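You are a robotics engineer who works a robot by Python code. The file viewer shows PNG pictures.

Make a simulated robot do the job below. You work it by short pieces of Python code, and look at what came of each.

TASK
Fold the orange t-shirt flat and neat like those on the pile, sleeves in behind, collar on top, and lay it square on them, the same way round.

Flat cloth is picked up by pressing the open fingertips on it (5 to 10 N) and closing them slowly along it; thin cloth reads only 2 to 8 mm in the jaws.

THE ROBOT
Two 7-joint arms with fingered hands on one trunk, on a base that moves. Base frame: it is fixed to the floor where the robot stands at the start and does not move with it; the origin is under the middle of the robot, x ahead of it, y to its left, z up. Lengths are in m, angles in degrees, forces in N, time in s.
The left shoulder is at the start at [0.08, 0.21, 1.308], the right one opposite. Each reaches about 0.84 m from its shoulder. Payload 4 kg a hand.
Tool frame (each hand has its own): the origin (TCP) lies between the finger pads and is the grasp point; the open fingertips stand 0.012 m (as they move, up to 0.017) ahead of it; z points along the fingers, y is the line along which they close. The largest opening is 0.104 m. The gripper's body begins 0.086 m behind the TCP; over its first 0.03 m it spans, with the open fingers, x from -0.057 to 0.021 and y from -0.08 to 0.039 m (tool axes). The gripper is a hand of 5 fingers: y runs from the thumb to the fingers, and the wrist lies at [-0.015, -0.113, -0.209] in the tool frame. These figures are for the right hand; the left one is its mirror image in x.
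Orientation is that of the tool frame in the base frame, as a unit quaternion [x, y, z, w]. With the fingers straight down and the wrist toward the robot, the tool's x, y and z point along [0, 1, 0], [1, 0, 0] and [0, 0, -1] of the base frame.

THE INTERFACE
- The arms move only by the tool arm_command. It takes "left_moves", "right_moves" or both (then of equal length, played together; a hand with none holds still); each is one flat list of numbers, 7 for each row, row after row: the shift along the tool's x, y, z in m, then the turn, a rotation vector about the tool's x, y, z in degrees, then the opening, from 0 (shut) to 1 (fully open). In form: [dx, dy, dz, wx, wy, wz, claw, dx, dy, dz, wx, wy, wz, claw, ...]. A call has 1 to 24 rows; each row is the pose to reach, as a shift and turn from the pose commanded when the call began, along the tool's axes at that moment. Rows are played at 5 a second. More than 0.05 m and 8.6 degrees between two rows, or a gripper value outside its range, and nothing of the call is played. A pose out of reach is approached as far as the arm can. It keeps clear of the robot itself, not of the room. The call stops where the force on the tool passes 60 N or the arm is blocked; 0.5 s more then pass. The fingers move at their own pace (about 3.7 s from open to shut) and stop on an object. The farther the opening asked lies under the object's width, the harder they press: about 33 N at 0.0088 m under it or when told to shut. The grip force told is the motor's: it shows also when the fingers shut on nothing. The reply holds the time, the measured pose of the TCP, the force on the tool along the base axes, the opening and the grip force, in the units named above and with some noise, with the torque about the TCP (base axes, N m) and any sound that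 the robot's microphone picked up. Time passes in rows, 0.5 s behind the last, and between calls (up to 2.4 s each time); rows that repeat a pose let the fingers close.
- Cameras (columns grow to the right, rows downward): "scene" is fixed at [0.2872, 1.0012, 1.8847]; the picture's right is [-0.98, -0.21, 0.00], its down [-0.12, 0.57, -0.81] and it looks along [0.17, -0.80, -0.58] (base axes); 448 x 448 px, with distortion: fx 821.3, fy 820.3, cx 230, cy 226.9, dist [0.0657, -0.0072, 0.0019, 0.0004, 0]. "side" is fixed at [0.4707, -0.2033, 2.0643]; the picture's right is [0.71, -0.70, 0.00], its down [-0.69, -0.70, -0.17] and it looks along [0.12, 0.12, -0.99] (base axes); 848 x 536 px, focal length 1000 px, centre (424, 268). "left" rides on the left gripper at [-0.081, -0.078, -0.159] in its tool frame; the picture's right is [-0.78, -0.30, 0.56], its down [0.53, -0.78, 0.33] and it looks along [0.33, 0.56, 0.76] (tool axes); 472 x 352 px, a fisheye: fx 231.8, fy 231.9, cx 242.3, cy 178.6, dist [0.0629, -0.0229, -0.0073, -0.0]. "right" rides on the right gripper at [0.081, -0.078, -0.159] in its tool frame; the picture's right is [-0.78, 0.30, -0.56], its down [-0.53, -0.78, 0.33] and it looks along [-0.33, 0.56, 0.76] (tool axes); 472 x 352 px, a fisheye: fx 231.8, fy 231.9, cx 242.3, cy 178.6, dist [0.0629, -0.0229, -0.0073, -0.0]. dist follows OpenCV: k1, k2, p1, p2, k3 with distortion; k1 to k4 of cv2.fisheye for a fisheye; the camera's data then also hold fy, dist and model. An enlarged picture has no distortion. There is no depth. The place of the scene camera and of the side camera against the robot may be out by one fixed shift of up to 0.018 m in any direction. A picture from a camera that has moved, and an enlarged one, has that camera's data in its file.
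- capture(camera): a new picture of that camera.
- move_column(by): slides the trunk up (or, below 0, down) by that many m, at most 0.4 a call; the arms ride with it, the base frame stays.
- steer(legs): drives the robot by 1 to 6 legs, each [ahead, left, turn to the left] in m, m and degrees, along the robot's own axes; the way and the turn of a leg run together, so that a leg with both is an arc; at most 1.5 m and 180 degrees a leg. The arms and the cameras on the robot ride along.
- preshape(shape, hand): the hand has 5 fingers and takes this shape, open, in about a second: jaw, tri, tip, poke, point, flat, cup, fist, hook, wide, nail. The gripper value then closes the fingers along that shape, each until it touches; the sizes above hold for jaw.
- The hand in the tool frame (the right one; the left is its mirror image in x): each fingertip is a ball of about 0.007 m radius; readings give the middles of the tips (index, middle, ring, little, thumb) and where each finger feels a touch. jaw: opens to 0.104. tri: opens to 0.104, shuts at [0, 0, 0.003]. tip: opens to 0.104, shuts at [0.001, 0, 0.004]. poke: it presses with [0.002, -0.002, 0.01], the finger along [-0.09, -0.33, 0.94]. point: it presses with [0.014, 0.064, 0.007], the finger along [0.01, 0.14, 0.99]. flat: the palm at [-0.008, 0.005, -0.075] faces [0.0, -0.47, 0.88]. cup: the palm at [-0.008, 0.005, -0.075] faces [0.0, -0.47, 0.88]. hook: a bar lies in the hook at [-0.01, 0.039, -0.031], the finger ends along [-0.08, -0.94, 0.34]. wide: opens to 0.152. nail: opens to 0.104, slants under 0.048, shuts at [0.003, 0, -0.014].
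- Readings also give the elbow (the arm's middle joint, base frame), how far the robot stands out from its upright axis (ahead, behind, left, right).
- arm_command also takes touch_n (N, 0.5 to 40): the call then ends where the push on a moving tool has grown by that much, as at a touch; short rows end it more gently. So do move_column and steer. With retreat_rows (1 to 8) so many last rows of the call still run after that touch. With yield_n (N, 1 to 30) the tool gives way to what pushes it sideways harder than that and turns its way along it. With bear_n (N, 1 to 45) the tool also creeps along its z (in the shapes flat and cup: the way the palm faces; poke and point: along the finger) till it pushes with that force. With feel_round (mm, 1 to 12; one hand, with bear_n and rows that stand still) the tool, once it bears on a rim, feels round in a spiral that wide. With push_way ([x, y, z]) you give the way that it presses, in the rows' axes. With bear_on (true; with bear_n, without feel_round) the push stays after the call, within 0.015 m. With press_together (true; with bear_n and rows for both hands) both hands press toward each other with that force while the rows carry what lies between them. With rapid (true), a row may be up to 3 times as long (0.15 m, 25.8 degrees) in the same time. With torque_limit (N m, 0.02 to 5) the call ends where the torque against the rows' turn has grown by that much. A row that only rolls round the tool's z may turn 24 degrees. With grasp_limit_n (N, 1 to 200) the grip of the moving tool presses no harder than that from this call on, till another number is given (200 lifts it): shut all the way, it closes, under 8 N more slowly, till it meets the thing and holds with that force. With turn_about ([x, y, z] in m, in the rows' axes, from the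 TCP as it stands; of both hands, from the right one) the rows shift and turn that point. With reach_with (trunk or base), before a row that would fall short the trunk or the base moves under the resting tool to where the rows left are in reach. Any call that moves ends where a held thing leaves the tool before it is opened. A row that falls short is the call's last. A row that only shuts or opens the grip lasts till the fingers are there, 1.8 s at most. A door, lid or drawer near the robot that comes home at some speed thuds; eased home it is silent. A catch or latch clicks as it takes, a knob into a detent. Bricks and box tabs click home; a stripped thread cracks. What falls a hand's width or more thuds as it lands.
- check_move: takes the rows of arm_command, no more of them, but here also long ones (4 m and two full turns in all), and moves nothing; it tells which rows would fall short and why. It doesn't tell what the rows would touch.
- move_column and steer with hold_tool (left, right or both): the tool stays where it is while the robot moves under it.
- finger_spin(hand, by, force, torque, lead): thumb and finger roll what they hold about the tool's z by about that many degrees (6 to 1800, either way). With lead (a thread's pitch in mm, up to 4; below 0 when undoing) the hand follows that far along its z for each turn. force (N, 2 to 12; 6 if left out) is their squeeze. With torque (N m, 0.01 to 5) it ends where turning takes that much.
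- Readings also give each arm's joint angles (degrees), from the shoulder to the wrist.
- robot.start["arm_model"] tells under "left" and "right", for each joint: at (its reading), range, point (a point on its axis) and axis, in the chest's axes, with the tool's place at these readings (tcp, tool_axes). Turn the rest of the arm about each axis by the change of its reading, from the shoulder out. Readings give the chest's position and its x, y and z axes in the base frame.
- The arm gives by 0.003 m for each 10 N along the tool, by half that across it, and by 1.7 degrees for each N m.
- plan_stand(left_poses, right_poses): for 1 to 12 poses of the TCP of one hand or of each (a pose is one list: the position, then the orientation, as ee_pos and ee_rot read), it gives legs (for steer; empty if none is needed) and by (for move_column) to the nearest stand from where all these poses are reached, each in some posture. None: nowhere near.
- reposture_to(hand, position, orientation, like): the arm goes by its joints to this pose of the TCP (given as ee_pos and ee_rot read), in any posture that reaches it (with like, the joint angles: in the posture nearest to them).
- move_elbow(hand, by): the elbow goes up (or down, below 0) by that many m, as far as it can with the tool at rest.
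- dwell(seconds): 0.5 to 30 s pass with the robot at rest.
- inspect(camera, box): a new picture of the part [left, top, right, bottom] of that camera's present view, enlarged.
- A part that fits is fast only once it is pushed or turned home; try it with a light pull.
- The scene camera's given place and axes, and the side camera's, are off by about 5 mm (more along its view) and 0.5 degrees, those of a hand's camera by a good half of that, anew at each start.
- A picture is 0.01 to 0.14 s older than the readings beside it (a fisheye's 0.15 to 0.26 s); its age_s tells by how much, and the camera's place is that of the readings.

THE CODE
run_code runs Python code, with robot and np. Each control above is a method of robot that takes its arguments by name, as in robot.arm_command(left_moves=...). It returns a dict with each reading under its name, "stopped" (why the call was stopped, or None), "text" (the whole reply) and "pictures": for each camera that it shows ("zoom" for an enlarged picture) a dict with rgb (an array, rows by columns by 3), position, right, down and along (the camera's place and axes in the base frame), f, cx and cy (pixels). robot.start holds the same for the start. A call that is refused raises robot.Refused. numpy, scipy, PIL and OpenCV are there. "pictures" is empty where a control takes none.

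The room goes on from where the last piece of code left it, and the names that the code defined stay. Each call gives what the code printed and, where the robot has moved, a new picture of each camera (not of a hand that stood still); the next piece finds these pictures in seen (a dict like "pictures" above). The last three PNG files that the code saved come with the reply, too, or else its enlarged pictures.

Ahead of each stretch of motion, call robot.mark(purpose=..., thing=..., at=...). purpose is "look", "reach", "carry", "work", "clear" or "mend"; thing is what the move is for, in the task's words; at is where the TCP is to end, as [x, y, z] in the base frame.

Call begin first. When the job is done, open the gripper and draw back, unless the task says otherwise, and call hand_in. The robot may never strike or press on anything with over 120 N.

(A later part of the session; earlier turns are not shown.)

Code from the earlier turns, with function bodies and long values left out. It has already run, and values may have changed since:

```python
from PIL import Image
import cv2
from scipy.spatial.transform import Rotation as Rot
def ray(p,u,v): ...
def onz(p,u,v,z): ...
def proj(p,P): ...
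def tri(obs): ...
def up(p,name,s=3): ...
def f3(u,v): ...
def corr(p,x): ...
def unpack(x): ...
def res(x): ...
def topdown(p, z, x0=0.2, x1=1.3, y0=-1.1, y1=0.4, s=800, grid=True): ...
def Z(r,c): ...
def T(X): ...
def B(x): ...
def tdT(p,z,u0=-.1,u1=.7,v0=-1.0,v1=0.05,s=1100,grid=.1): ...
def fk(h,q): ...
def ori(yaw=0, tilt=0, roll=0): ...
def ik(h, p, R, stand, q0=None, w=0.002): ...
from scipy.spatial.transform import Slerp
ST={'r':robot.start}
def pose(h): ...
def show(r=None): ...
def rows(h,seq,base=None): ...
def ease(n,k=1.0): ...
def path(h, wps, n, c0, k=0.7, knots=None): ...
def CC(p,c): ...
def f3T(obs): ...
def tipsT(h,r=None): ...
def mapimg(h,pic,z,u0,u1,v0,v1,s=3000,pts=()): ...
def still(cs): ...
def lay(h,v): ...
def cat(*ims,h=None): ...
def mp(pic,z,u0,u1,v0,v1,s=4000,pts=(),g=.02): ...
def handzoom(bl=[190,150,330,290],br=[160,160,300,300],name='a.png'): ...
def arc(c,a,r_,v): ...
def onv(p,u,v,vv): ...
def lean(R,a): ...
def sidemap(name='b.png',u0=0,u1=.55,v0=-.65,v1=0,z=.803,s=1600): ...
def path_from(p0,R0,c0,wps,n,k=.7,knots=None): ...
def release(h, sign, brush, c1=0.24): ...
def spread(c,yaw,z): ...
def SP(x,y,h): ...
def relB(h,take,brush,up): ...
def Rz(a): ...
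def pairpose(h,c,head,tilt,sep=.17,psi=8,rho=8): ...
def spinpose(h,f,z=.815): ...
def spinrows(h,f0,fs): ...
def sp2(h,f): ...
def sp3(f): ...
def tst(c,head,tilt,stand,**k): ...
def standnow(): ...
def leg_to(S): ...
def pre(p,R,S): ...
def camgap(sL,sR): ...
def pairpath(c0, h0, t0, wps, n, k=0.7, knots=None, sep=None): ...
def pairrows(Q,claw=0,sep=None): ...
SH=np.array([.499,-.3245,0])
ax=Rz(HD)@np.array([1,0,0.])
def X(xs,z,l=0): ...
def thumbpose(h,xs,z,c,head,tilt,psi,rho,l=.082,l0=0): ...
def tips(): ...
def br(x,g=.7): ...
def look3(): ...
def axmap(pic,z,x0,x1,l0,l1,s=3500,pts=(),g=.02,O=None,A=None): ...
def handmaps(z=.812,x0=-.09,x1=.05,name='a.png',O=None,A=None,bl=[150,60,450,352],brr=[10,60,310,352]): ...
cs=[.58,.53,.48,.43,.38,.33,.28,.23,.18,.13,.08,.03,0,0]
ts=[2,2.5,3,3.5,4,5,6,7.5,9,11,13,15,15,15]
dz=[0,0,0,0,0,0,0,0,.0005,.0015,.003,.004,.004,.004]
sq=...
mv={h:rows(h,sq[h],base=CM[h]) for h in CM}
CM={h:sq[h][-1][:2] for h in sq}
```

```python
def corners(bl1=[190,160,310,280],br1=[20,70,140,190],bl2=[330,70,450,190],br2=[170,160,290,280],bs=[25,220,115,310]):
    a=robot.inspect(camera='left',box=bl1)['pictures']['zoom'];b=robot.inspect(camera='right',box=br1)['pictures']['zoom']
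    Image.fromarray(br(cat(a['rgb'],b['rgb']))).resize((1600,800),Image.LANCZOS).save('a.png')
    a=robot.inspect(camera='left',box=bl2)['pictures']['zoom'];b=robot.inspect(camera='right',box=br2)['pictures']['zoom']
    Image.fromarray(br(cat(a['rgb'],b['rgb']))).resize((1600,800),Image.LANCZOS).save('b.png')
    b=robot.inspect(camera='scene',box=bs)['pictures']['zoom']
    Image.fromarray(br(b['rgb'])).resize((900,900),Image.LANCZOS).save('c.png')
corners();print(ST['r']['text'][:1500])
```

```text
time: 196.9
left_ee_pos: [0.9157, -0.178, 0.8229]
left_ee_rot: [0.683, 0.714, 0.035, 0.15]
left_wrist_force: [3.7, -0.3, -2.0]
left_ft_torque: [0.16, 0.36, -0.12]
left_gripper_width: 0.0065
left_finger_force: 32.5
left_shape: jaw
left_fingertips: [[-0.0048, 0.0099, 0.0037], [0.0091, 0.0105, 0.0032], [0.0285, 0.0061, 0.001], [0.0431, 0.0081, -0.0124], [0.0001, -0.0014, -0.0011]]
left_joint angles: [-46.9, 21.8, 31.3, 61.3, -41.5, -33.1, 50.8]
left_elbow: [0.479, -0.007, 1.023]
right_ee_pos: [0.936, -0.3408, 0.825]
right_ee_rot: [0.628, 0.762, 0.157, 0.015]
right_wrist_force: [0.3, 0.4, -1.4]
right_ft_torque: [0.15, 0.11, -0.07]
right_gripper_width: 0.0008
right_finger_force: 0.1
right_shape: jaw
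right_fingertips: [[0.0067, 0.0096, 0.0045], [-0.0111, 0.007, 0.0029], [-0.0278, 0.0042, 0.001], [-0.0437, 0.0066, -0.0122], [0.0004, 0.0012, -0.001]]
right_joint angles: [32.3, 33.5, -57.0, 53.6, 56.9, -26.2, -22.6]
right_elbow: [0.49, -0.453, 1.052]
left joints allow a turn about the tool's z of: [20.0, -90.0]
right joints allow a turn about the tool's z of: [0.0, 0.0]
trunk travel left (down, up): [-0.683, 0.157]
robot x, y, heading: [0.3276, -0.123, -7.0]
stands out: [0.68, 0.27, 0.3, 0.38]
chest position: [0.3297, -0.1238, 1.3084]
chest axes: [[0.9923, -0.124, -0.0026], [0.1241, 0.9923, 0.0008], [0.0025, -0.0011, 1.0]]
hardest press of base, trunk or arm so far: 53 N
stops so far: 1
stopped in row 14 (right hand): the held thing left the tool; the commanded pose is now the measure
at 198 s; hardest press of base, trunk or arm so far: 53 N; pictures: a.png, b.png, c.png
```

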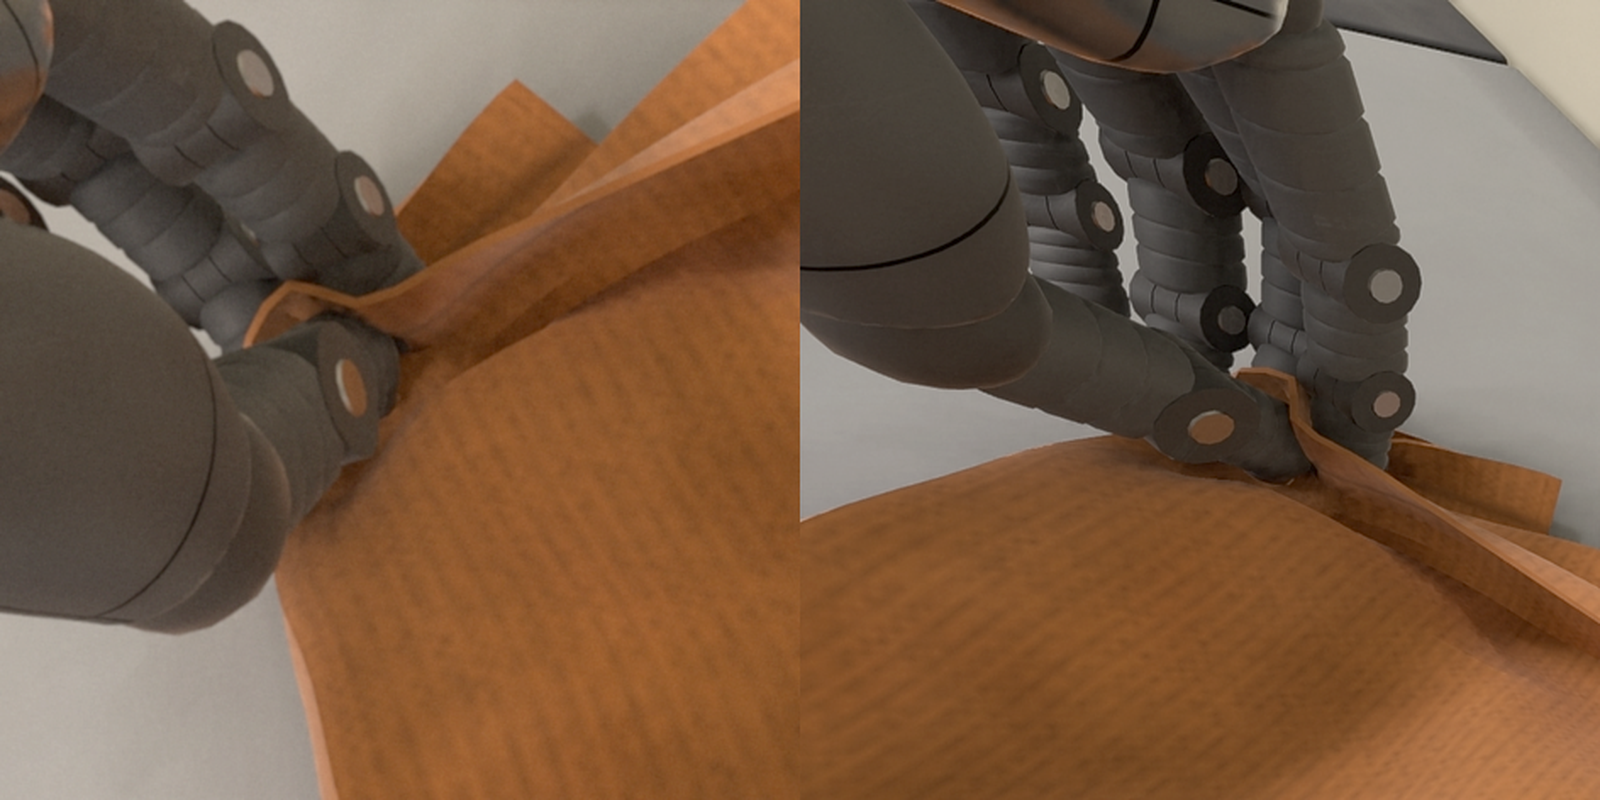

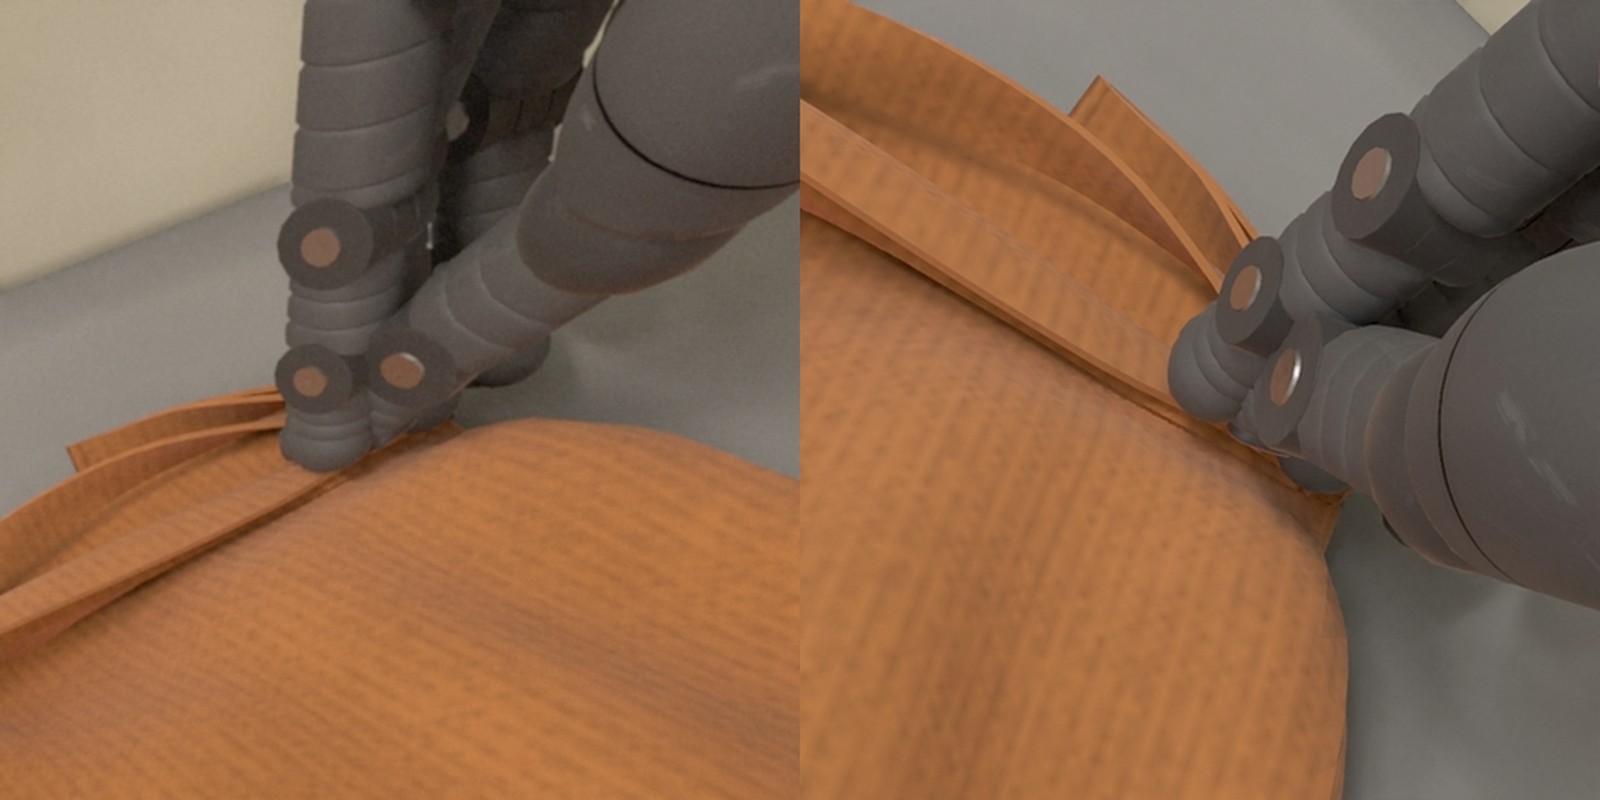

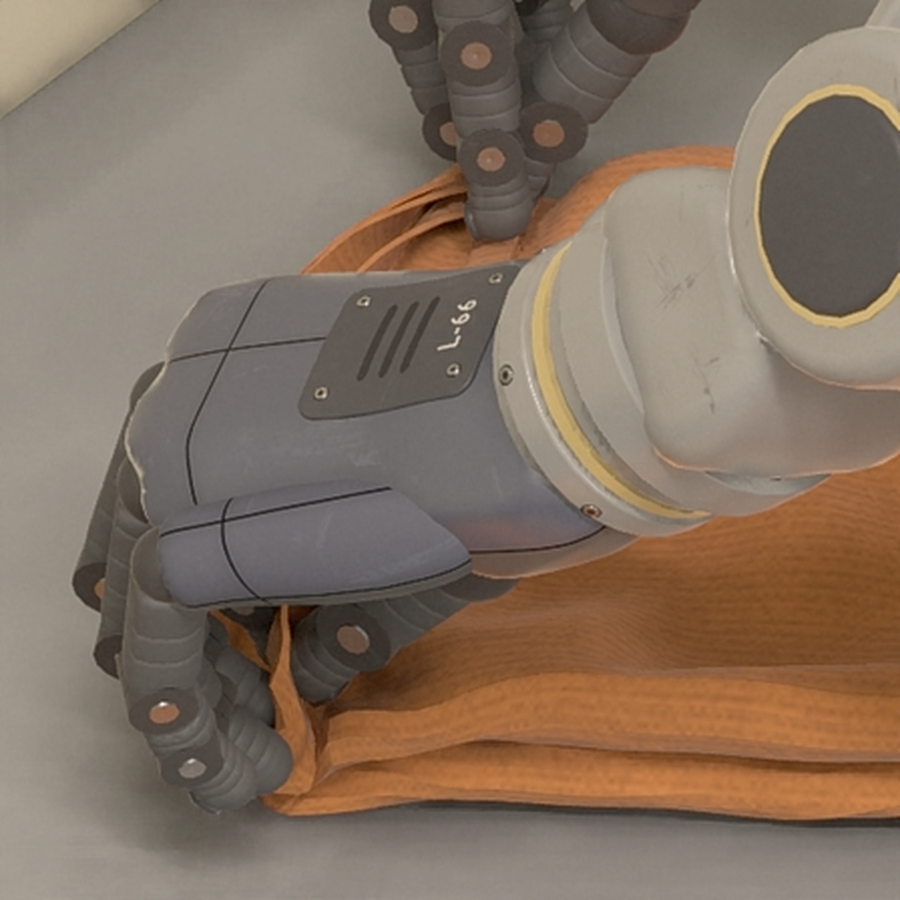

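```python
CM={h:pose(h) for h in CM}
prof=[(-.049,.829,.05,14),(-.051,.831,.11,12.5),(-.052,.832,.17,11),(-.053,.832,.23,9.5),(-.054,.832,.29,8),(-.054,.832,.35,6.5),(-.054,.831,.41,5),(-.054,.830,.47,3.5),(-.054,.828,.53,2),(-.053,.825,.58,0),(-.052,.821,.58,-1.5),(-.051,.818,.58,-2)]
sR=[(*thumbpose('right',x,z,c,24,t,3,11),c) for x,z,c,t in prof]
robot.mark(purpose='mend',thing='hem of the orange t-shirt (grip its right corner anew)',at=list(map(float,B(sR[-1][0]))))
r=show(robot.arm_command(right_moves=rows('right',sR,base=CM['right'])));CM['right']=sR[-1][:2]
tips()
corners(bl2=[320,50,460,190],br2=[160,150,310,300])
```

```text
t 201.2 stopped None base [-0.149 -0.386] 10.0 chest z 1.3084
left [ 0.4294 -0.2669  0.8231] y [0.9  0.34 0.25] z [ 0.3  -0.07 -0.95] F [ 4.  -0.  -1.7] w 0.0024 grip 33.0 q [-46.9, 21.7, 31.3, 61.4, -41.5, -33.1, 50.7] elb [-0.04 -0.23  1.02]
right [ 0.5211 -0.4046  0.8201] y [ 0.89  0.46 -0.03] z [-0.12  0.15 -0.98] F [-0.8 -1.1  0.9] w 0.0601 grip 0.1 q [15.8, 49.3, -53.0, 32.8, 59.1, -39.2, -14.0] elb [ 0.18 -0.62  1.1 ]
left x [-0.031 -0.026 -0.031 -0.031 -0.037] lat [0.073 0.093 0.109 0.126 0.083] z [0.8229 0.8196 0.8186 0.8287 0.8251]
right x [ 0.022  0.023  0.024  0.027 -0.053] lat [-0.074 -0.091 -0.108 -0.125 -0.082] z [0.8161 0.813  0.8144 0.8226 0.8187]
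at 201 s; hardest press of base, trunk or arm so far: 53 N; pictures: scene, right, side, a.png, b.png, c.png
```

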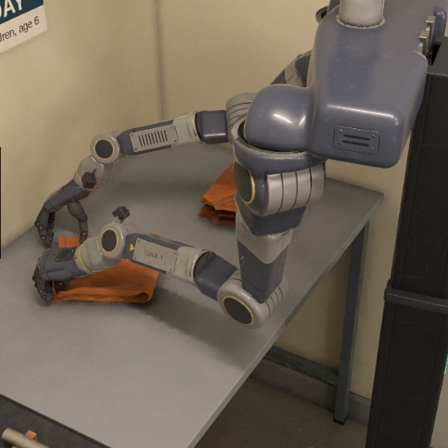

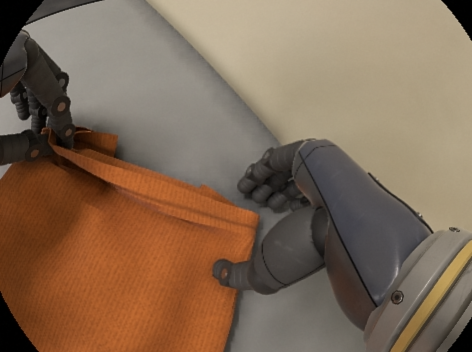

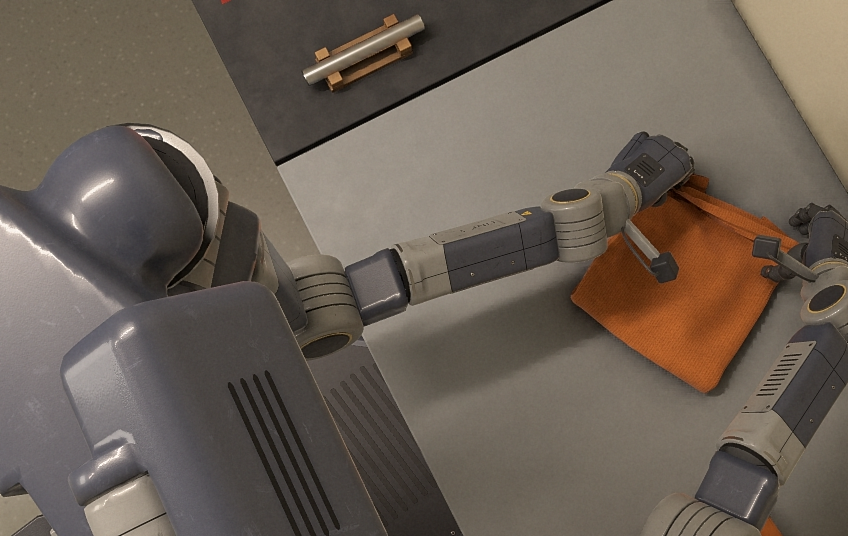

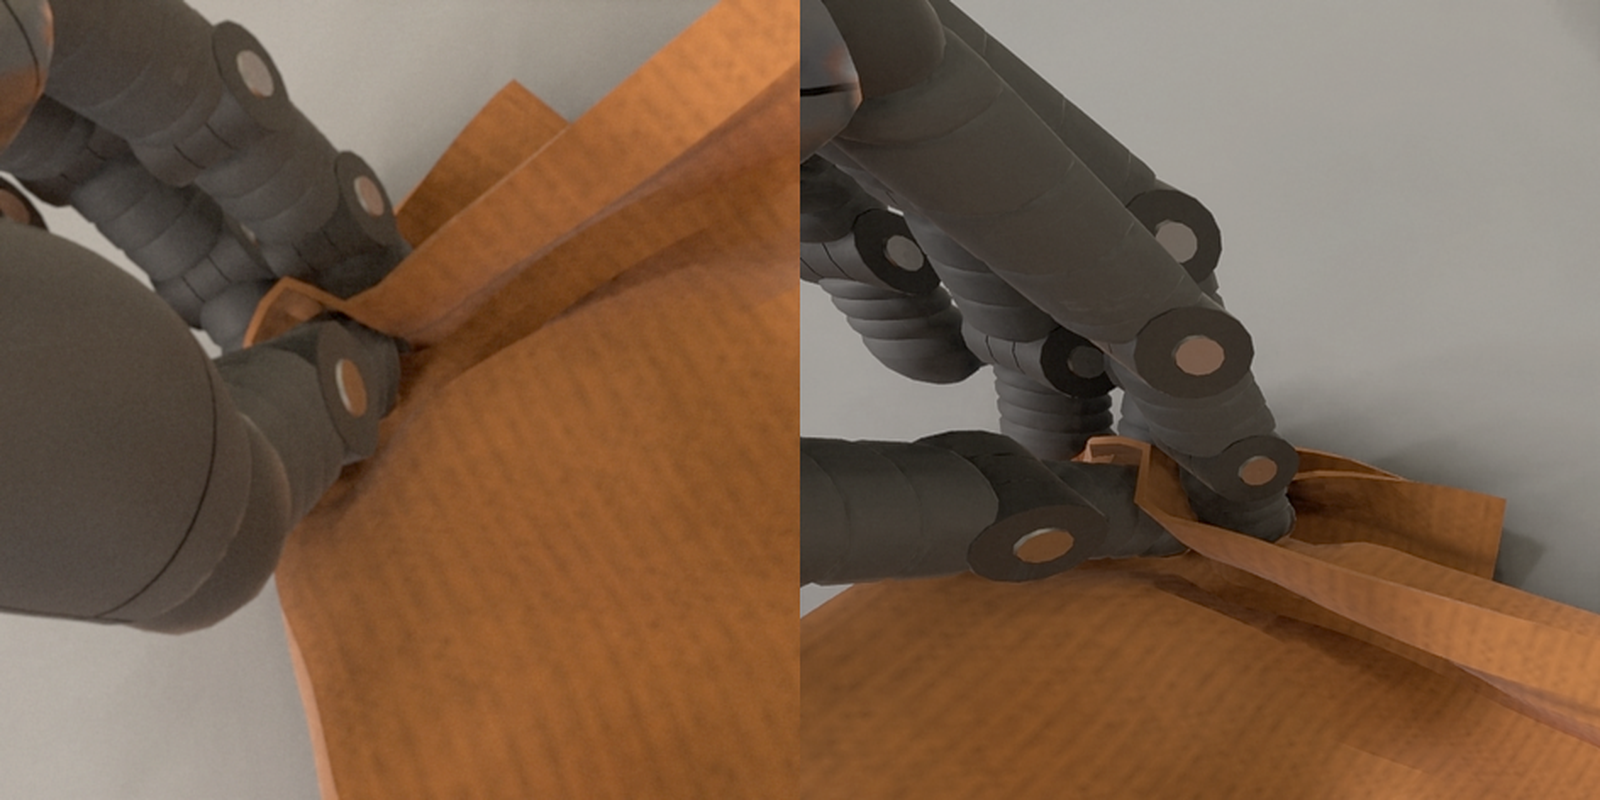

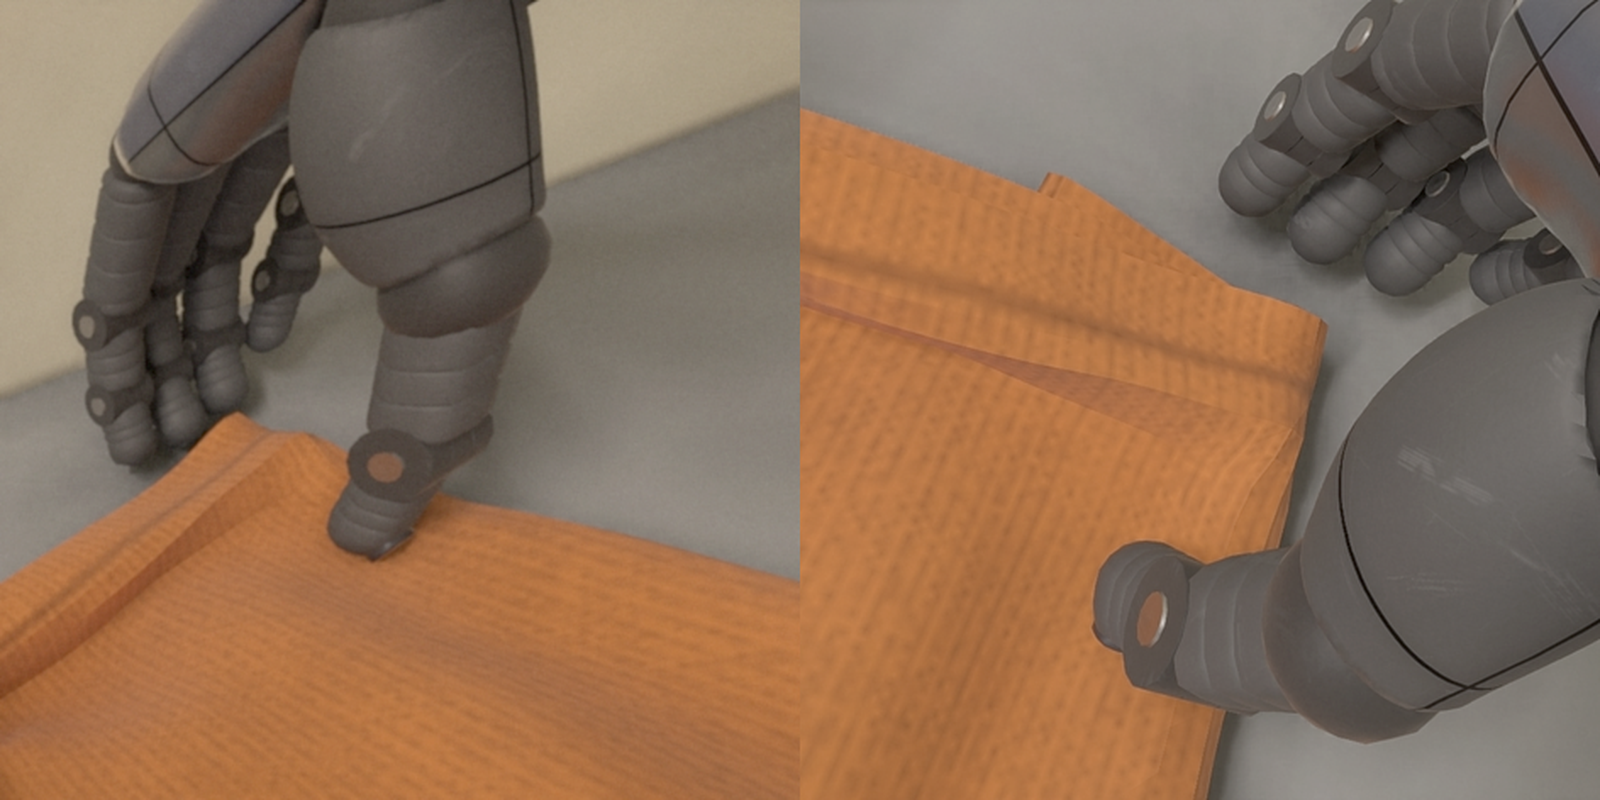

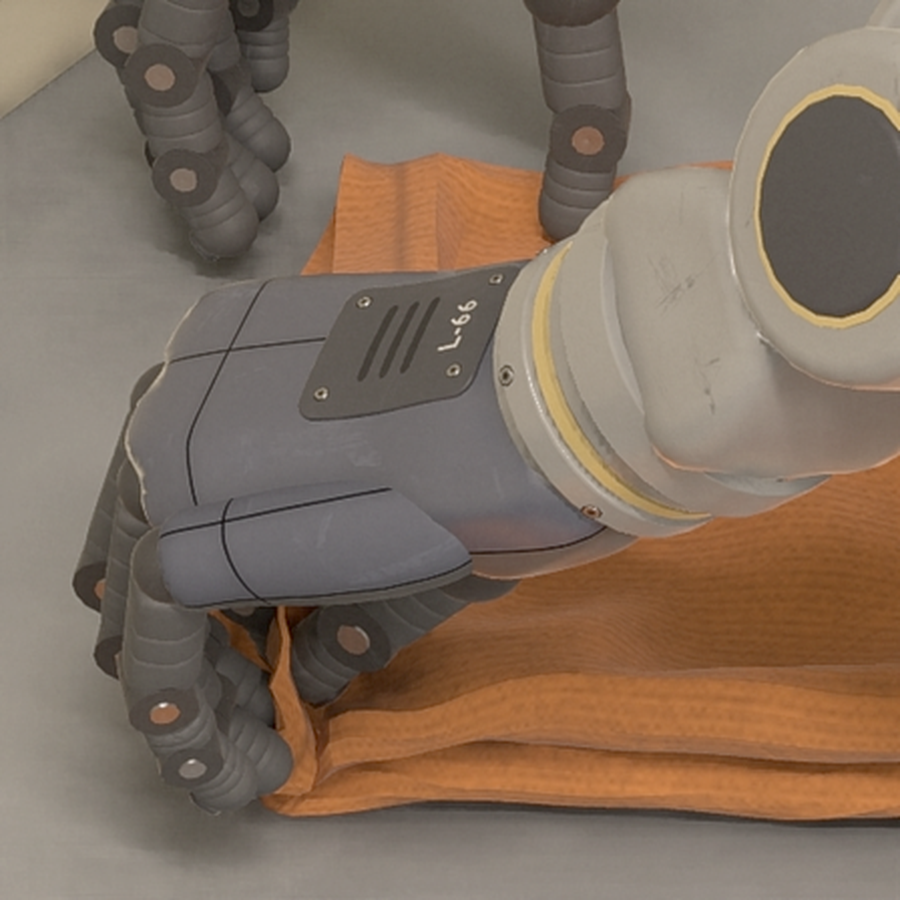

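```python
cs=[.58,.58,.58,.53,.48,.43,.38,.33,.28,.23,.18,.13,.08,.03,0,0]
ts=[-2,-2,-2,-2,-2,-2,-2,-2,-1.5,-.5,1,3,5,6,6,6]
sR=[(*thumbpose('right',-.051,.8165,c,24,t,3,11),c) for c,t in zip(cs,ts)]
robot.mark(purpose='mend',thing='hem of the orange t-shirt (grip its right corner anew)',at=list(map(float,B(sR[-1][0]))))
r=show(robot.arm_command(right_moves=rows('right',sR,base=CM['right']),bear_n=5))
def afterbear(h,last):
    p,R=pose(h);Rc=last[1];d=(p-last[0])@Rc[:,2]+.0018
    return (last[0]+Rc[:,2]*d,Rc)
CM['right']=afterbear('right',sR[-1]) if not r['stopped'] else pose('right')
tips()
corners(bl2=[320,50,460,190],br2=[160,150,310,300])
```

```text
t 204.9 stopped None base [-0.149 -0.387] 10.0 chest z 1.3084
left [ 0.4292 -0.2671  0.8232] y [0.9  0.34 0.25] z [ 0.3  -0.07 -0.95] F [ 4.  -0.4 -1.9] w 0.0022 grip 32.8 q [-46.8, 21.8, 31.3, 61.1, -41.5, -33.0, 50.7] elb [-0.04 -0.23  1.02]
right [ 0.4938 -0.4163  0.8139] y [0.89 0.45 0.11] z [ 0.02  0.21 -0.98] F [-3.1 -0.1  7.2] w 0.0061 grip 33.0 q [26.9, 37.8, -54.8, 48.6, 52.7, -33.5, -15.2] elb [ 0.13 -0.65  1.06]
left x [-0.031 -0.026 -0.031 -0.031 -0.037] lat [0.073 0.093 0.109 0.126 0.083] z [0.823  0.8197 0.8187 0.8288 0.8252]
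right x [-0.034 -0.03  -0.038 -0.037 -0.041] lat [-0.071 -0.09  -0.106 -0.125 -0.081] z [0.8126 0.8086 0.8099 0.8182 0.8179]
at 205 s; hardest press of base, trunk or arm so far: 53 N; pictures: scene, right, side, a.png, b.png, c.png
```

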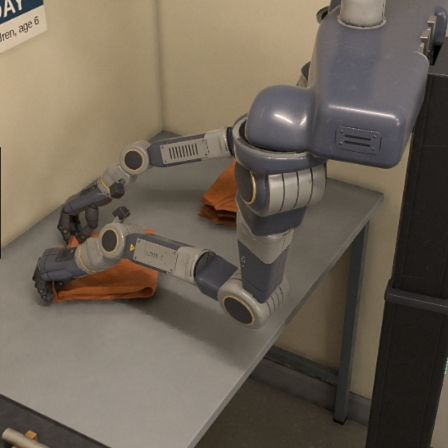

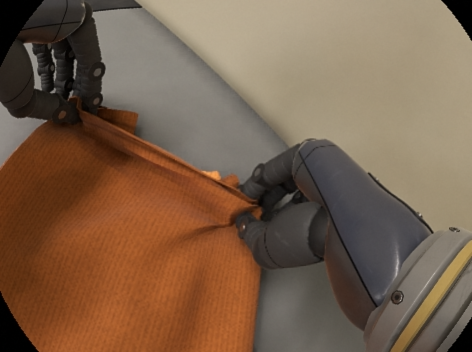

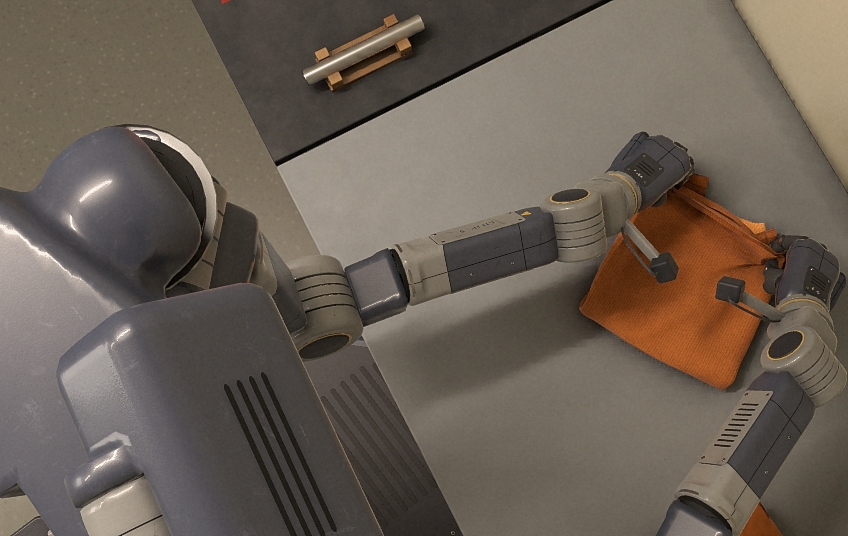

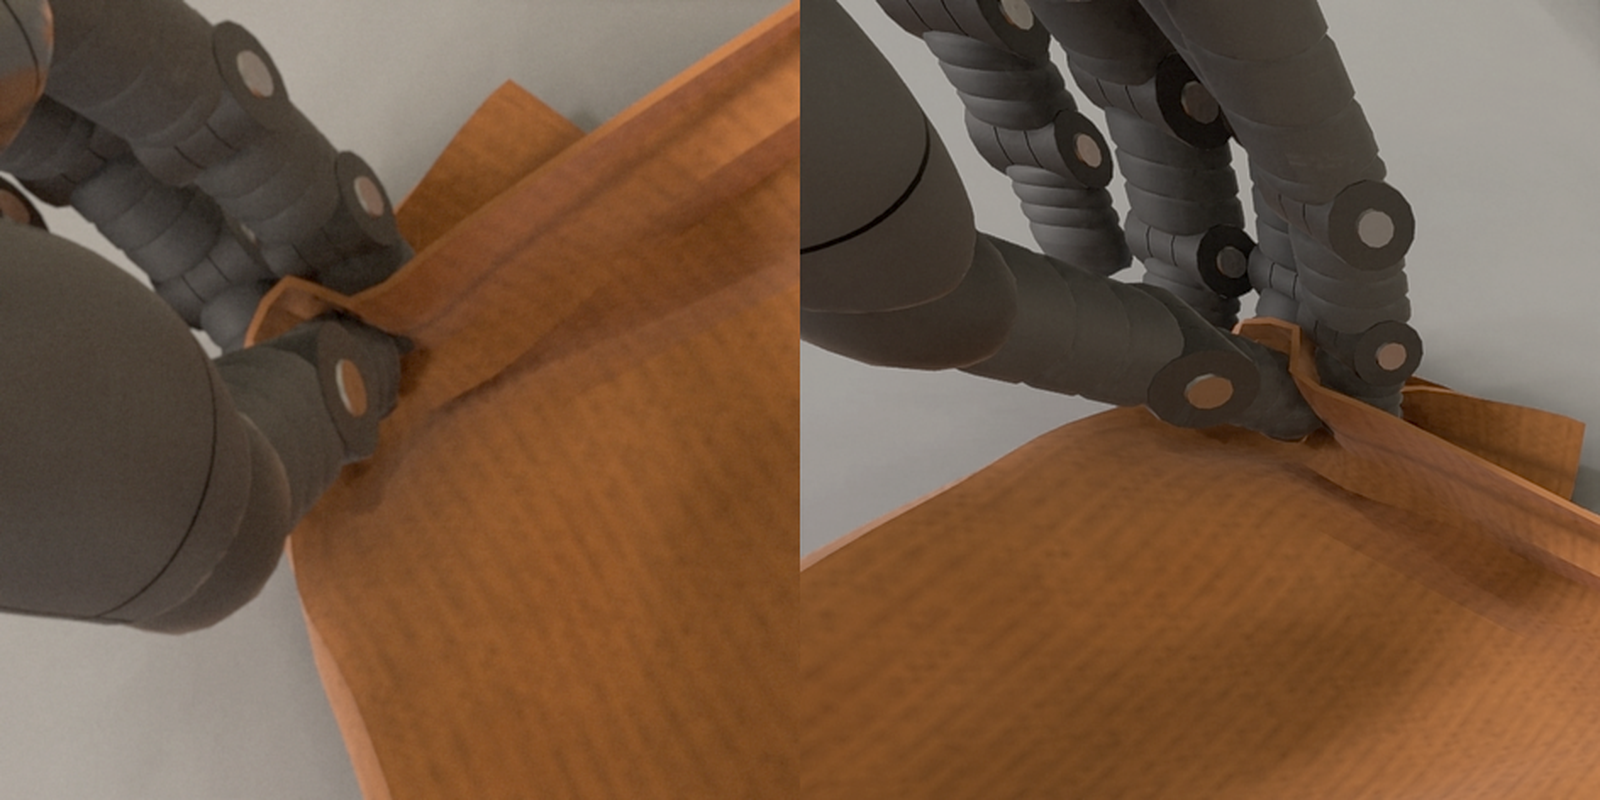

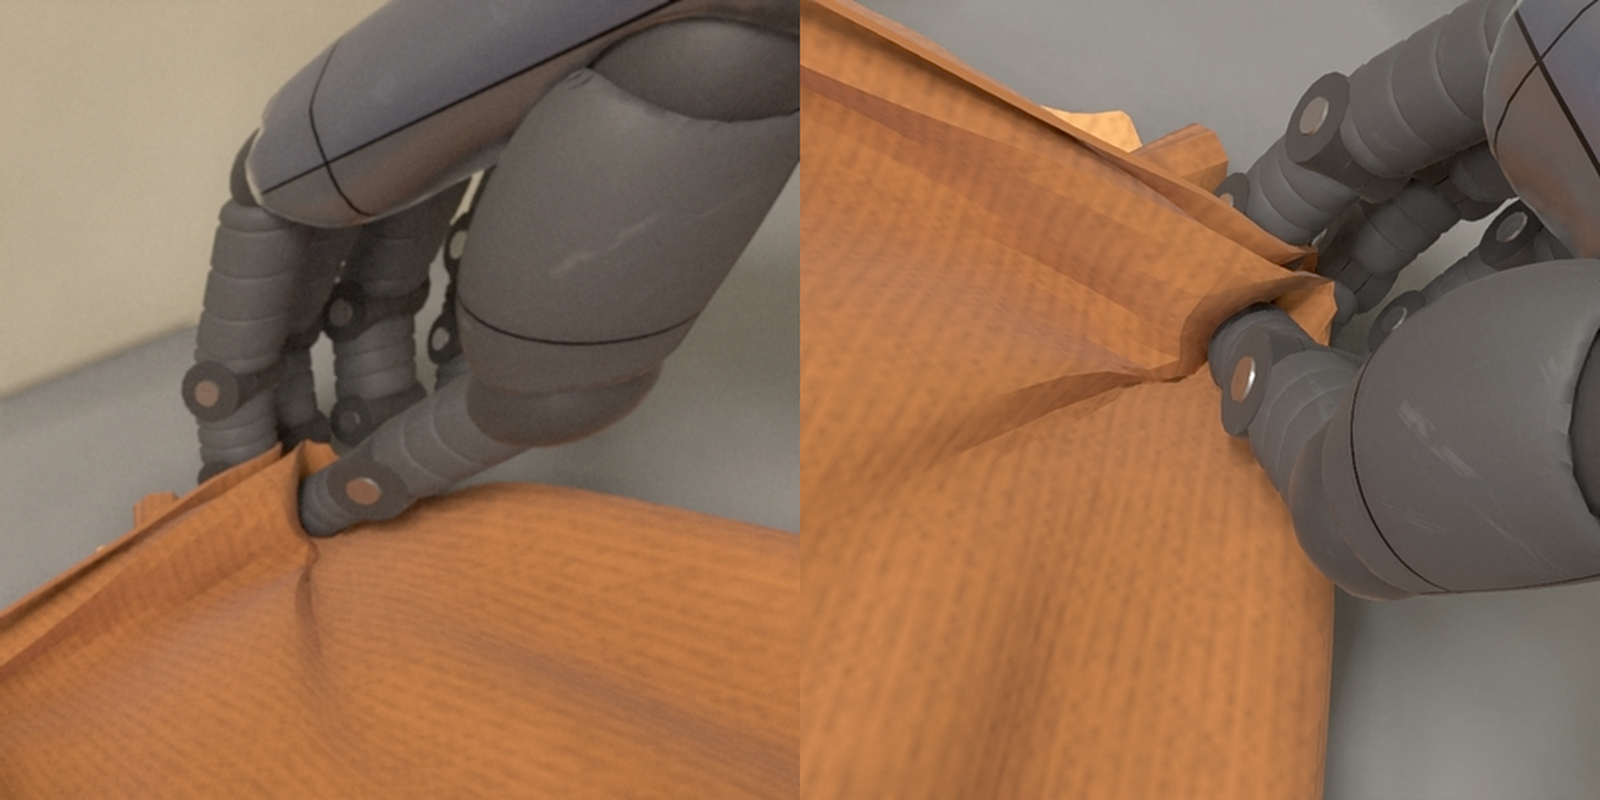

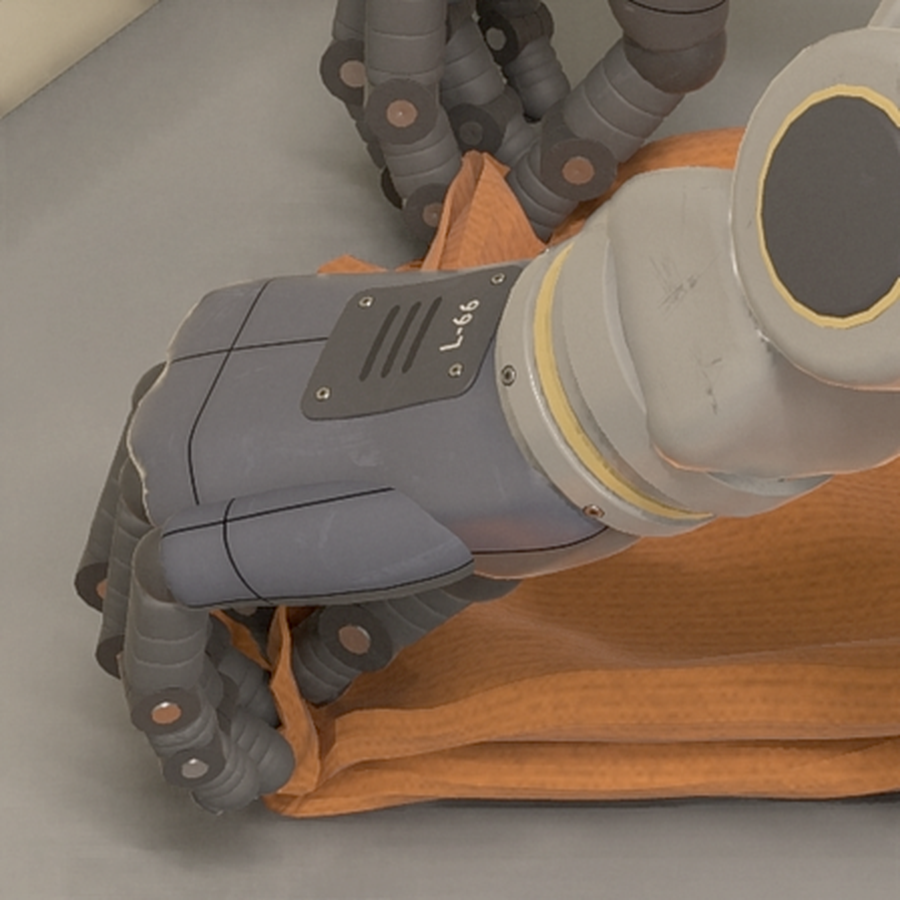

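```python
sq={}
for h in CM:
    e=thumbpose(h,-.085,.872,0,26,14,3,11)
    m=(CM[h][0]+[0,0,.016]-ax*.006,Slerp([0,1],Rot.from_matrix([CM[h][1],e[1]]))(.3).as_matrix(),0)
    sq[h]=path_from(CM[h][0],CM[h][1],0,[m,(*e,0)],7,k=.7)
print(camgap(sq['left'],sq['right']).min())
mv={h:rows(h,sq[h],base=CM[h]) for h in CM}
robot.mark(purpose='mend',thing='hem of the orange t-shirt (lay it 0.02 shorter)',at=list(map(float,B(sq['left'][-1][0]))))
r=show(robot.arm_command(left_moves=mv['left'],right_moves=mv['right']));CM={h:(sq[h][-1][:2] if not r['stopped'] else pose(h)) for h in sq}
tips()
a,b=look3()
```

```text
0.073
t 207.2 stopped None base [-0.149 -0.386] 10.0 chest z 1.3084
left [ 0.3927 -0.284   0.8773] y [0.9  0.38 0.24] z [ 0.29 -0.08 -0.96] F [ 3.5 -1.  -3.5] w 0.0022 grip 33.2 q [-54.1, 16.4, 29.5, 78.0, -37.5, -47.9, 51.5] elb [-0.07 -0.22  1.02]
right [ 0.4637 -0.4316  0.8746] y [0.85 0.47 0.24] z [ 0.12  0.27 -0.96] F [-1.3  0.  -1.4] w 0.0013 grip 33.2 q [41.6, 28.1, -55.8, 71.1, 46.8, -40.4, -18.3] elb [ 0.07 -0.66  1.04]
left x [-0.071 -0.067 -0.072 -0.072 -0.077] lat [0.074 0.093 0.109 0.127 0.083] z [0.877  0.8735 0.8725 0.8824 0.8793]
right x [-0.067 -0.063 -0.073 -0.072 -0.074] lat [-0.073 -0.09  -0.108 -0.126 -0.083] z [0.8732 0.8701 0.8706 0.8798 0.878 ]
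at 207 s; hardest press of base, trunk or arm so far: 53 N; pictures: scene, right, left, side, c.png, a.png, b.png
```

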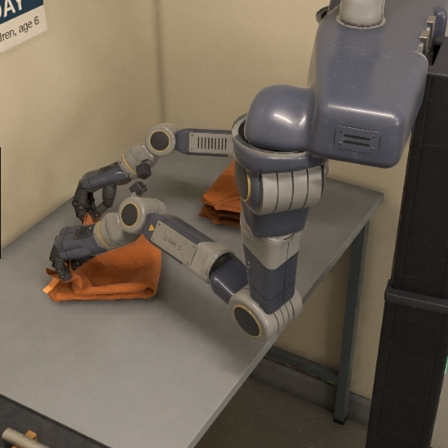

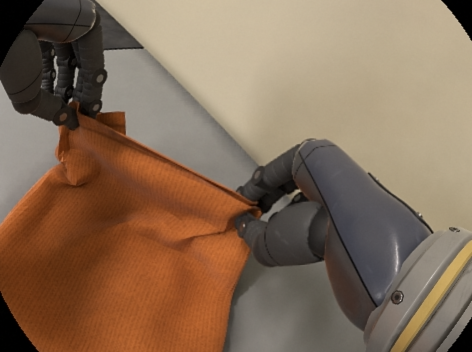

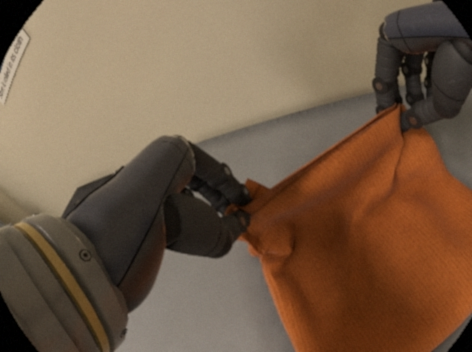

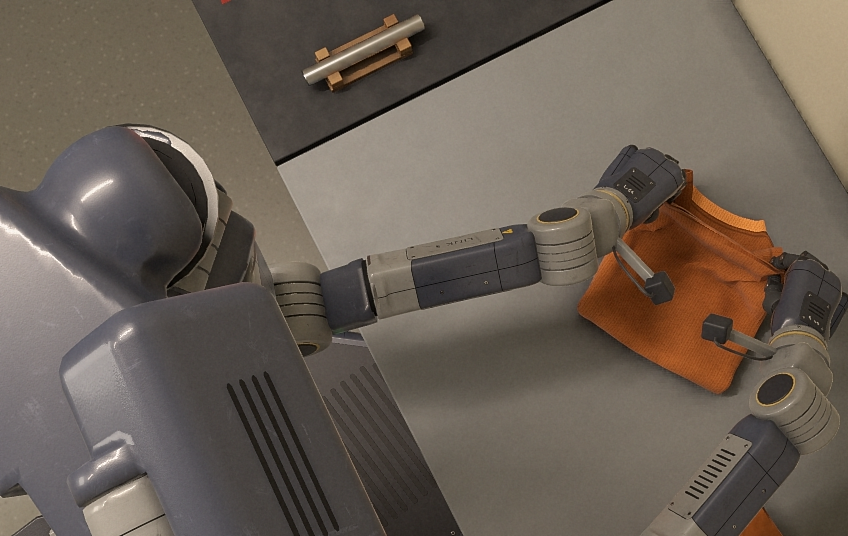

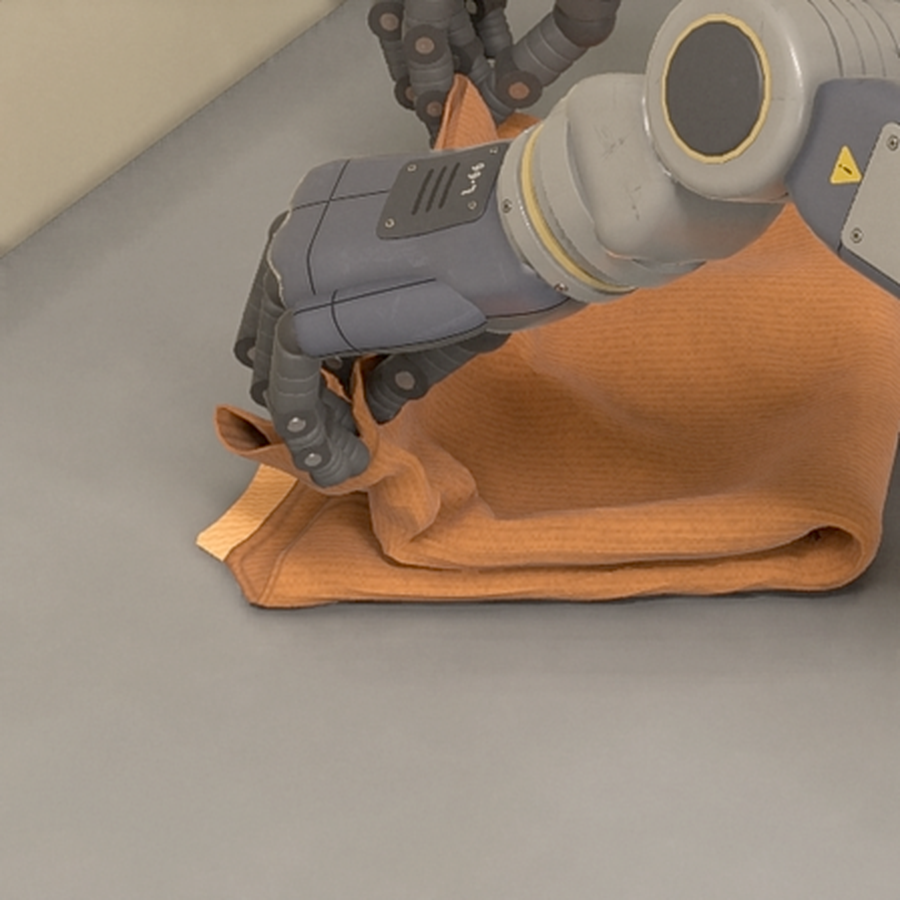

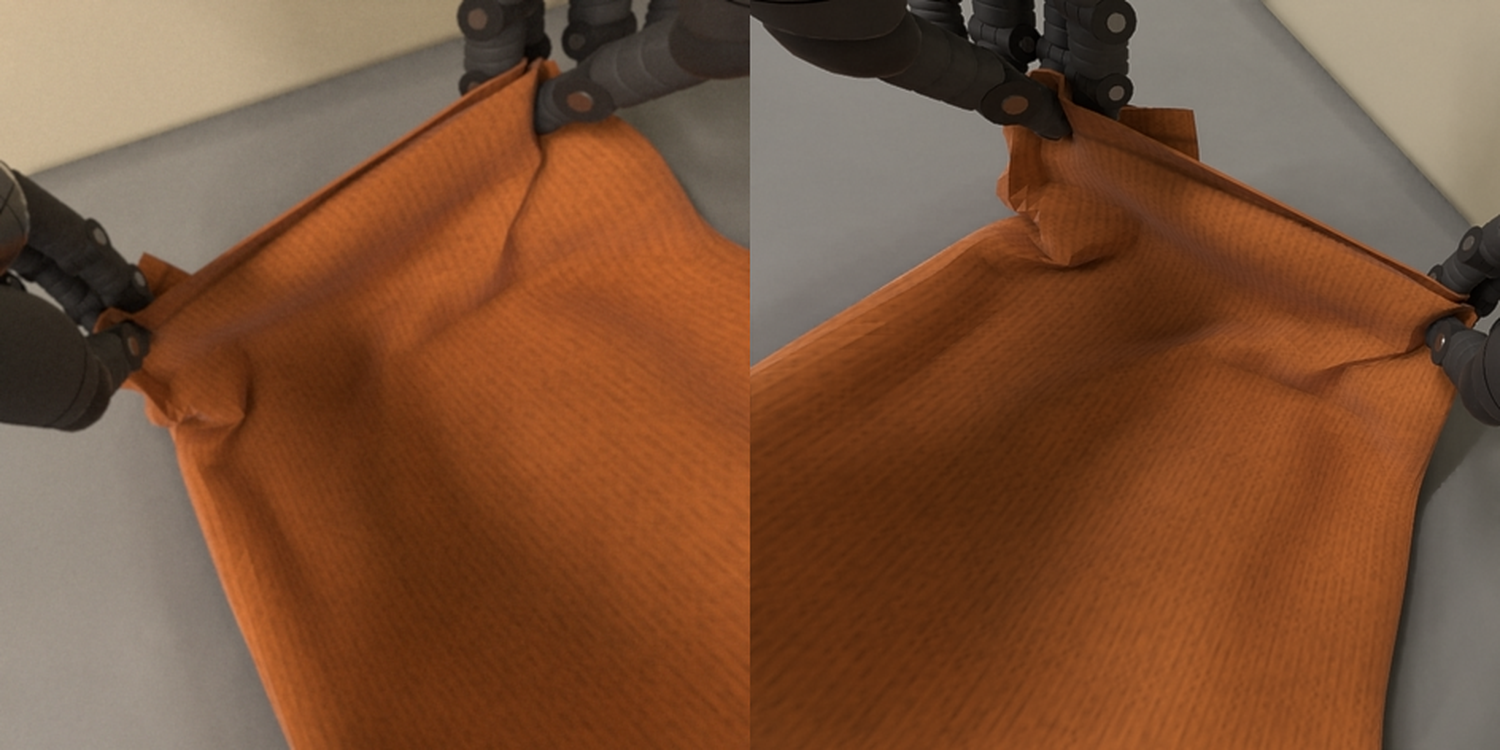

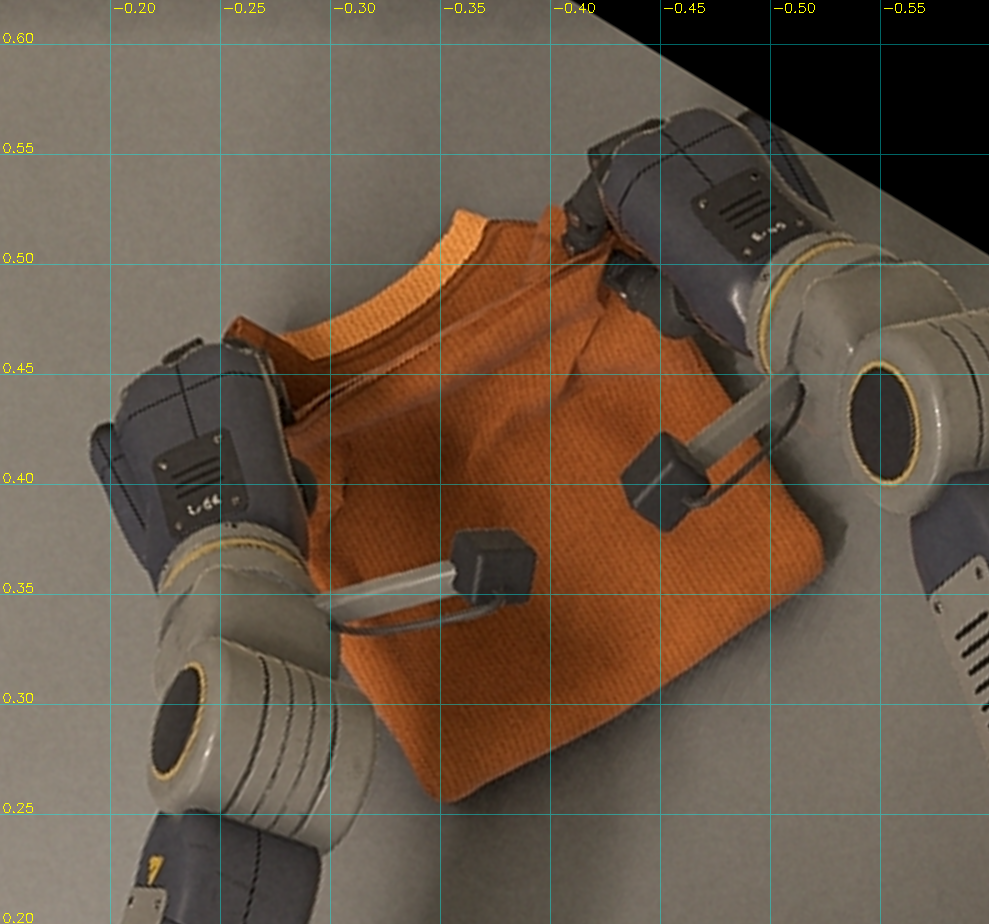

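```python
z=robot.inspect(camera='scene',box=[20,200,190,370])['pictures']['zoom']
sd=robot.inspect(camera='side',box=[560,150,848,420])['pictures']['zoom']
Image.fromarray(br(np.hstack([axmap(CC(z,'scene'),.803,-.27,.05,-.15,.15,2600),axmap(CC(sd,'side'),.803,-.27,.05,-.15,.15,2600)]),.8)).save('a.png')
```

```text
at 207 s; hardest press of base, trunk or arm so far: 53 N; pictures: a.png
```

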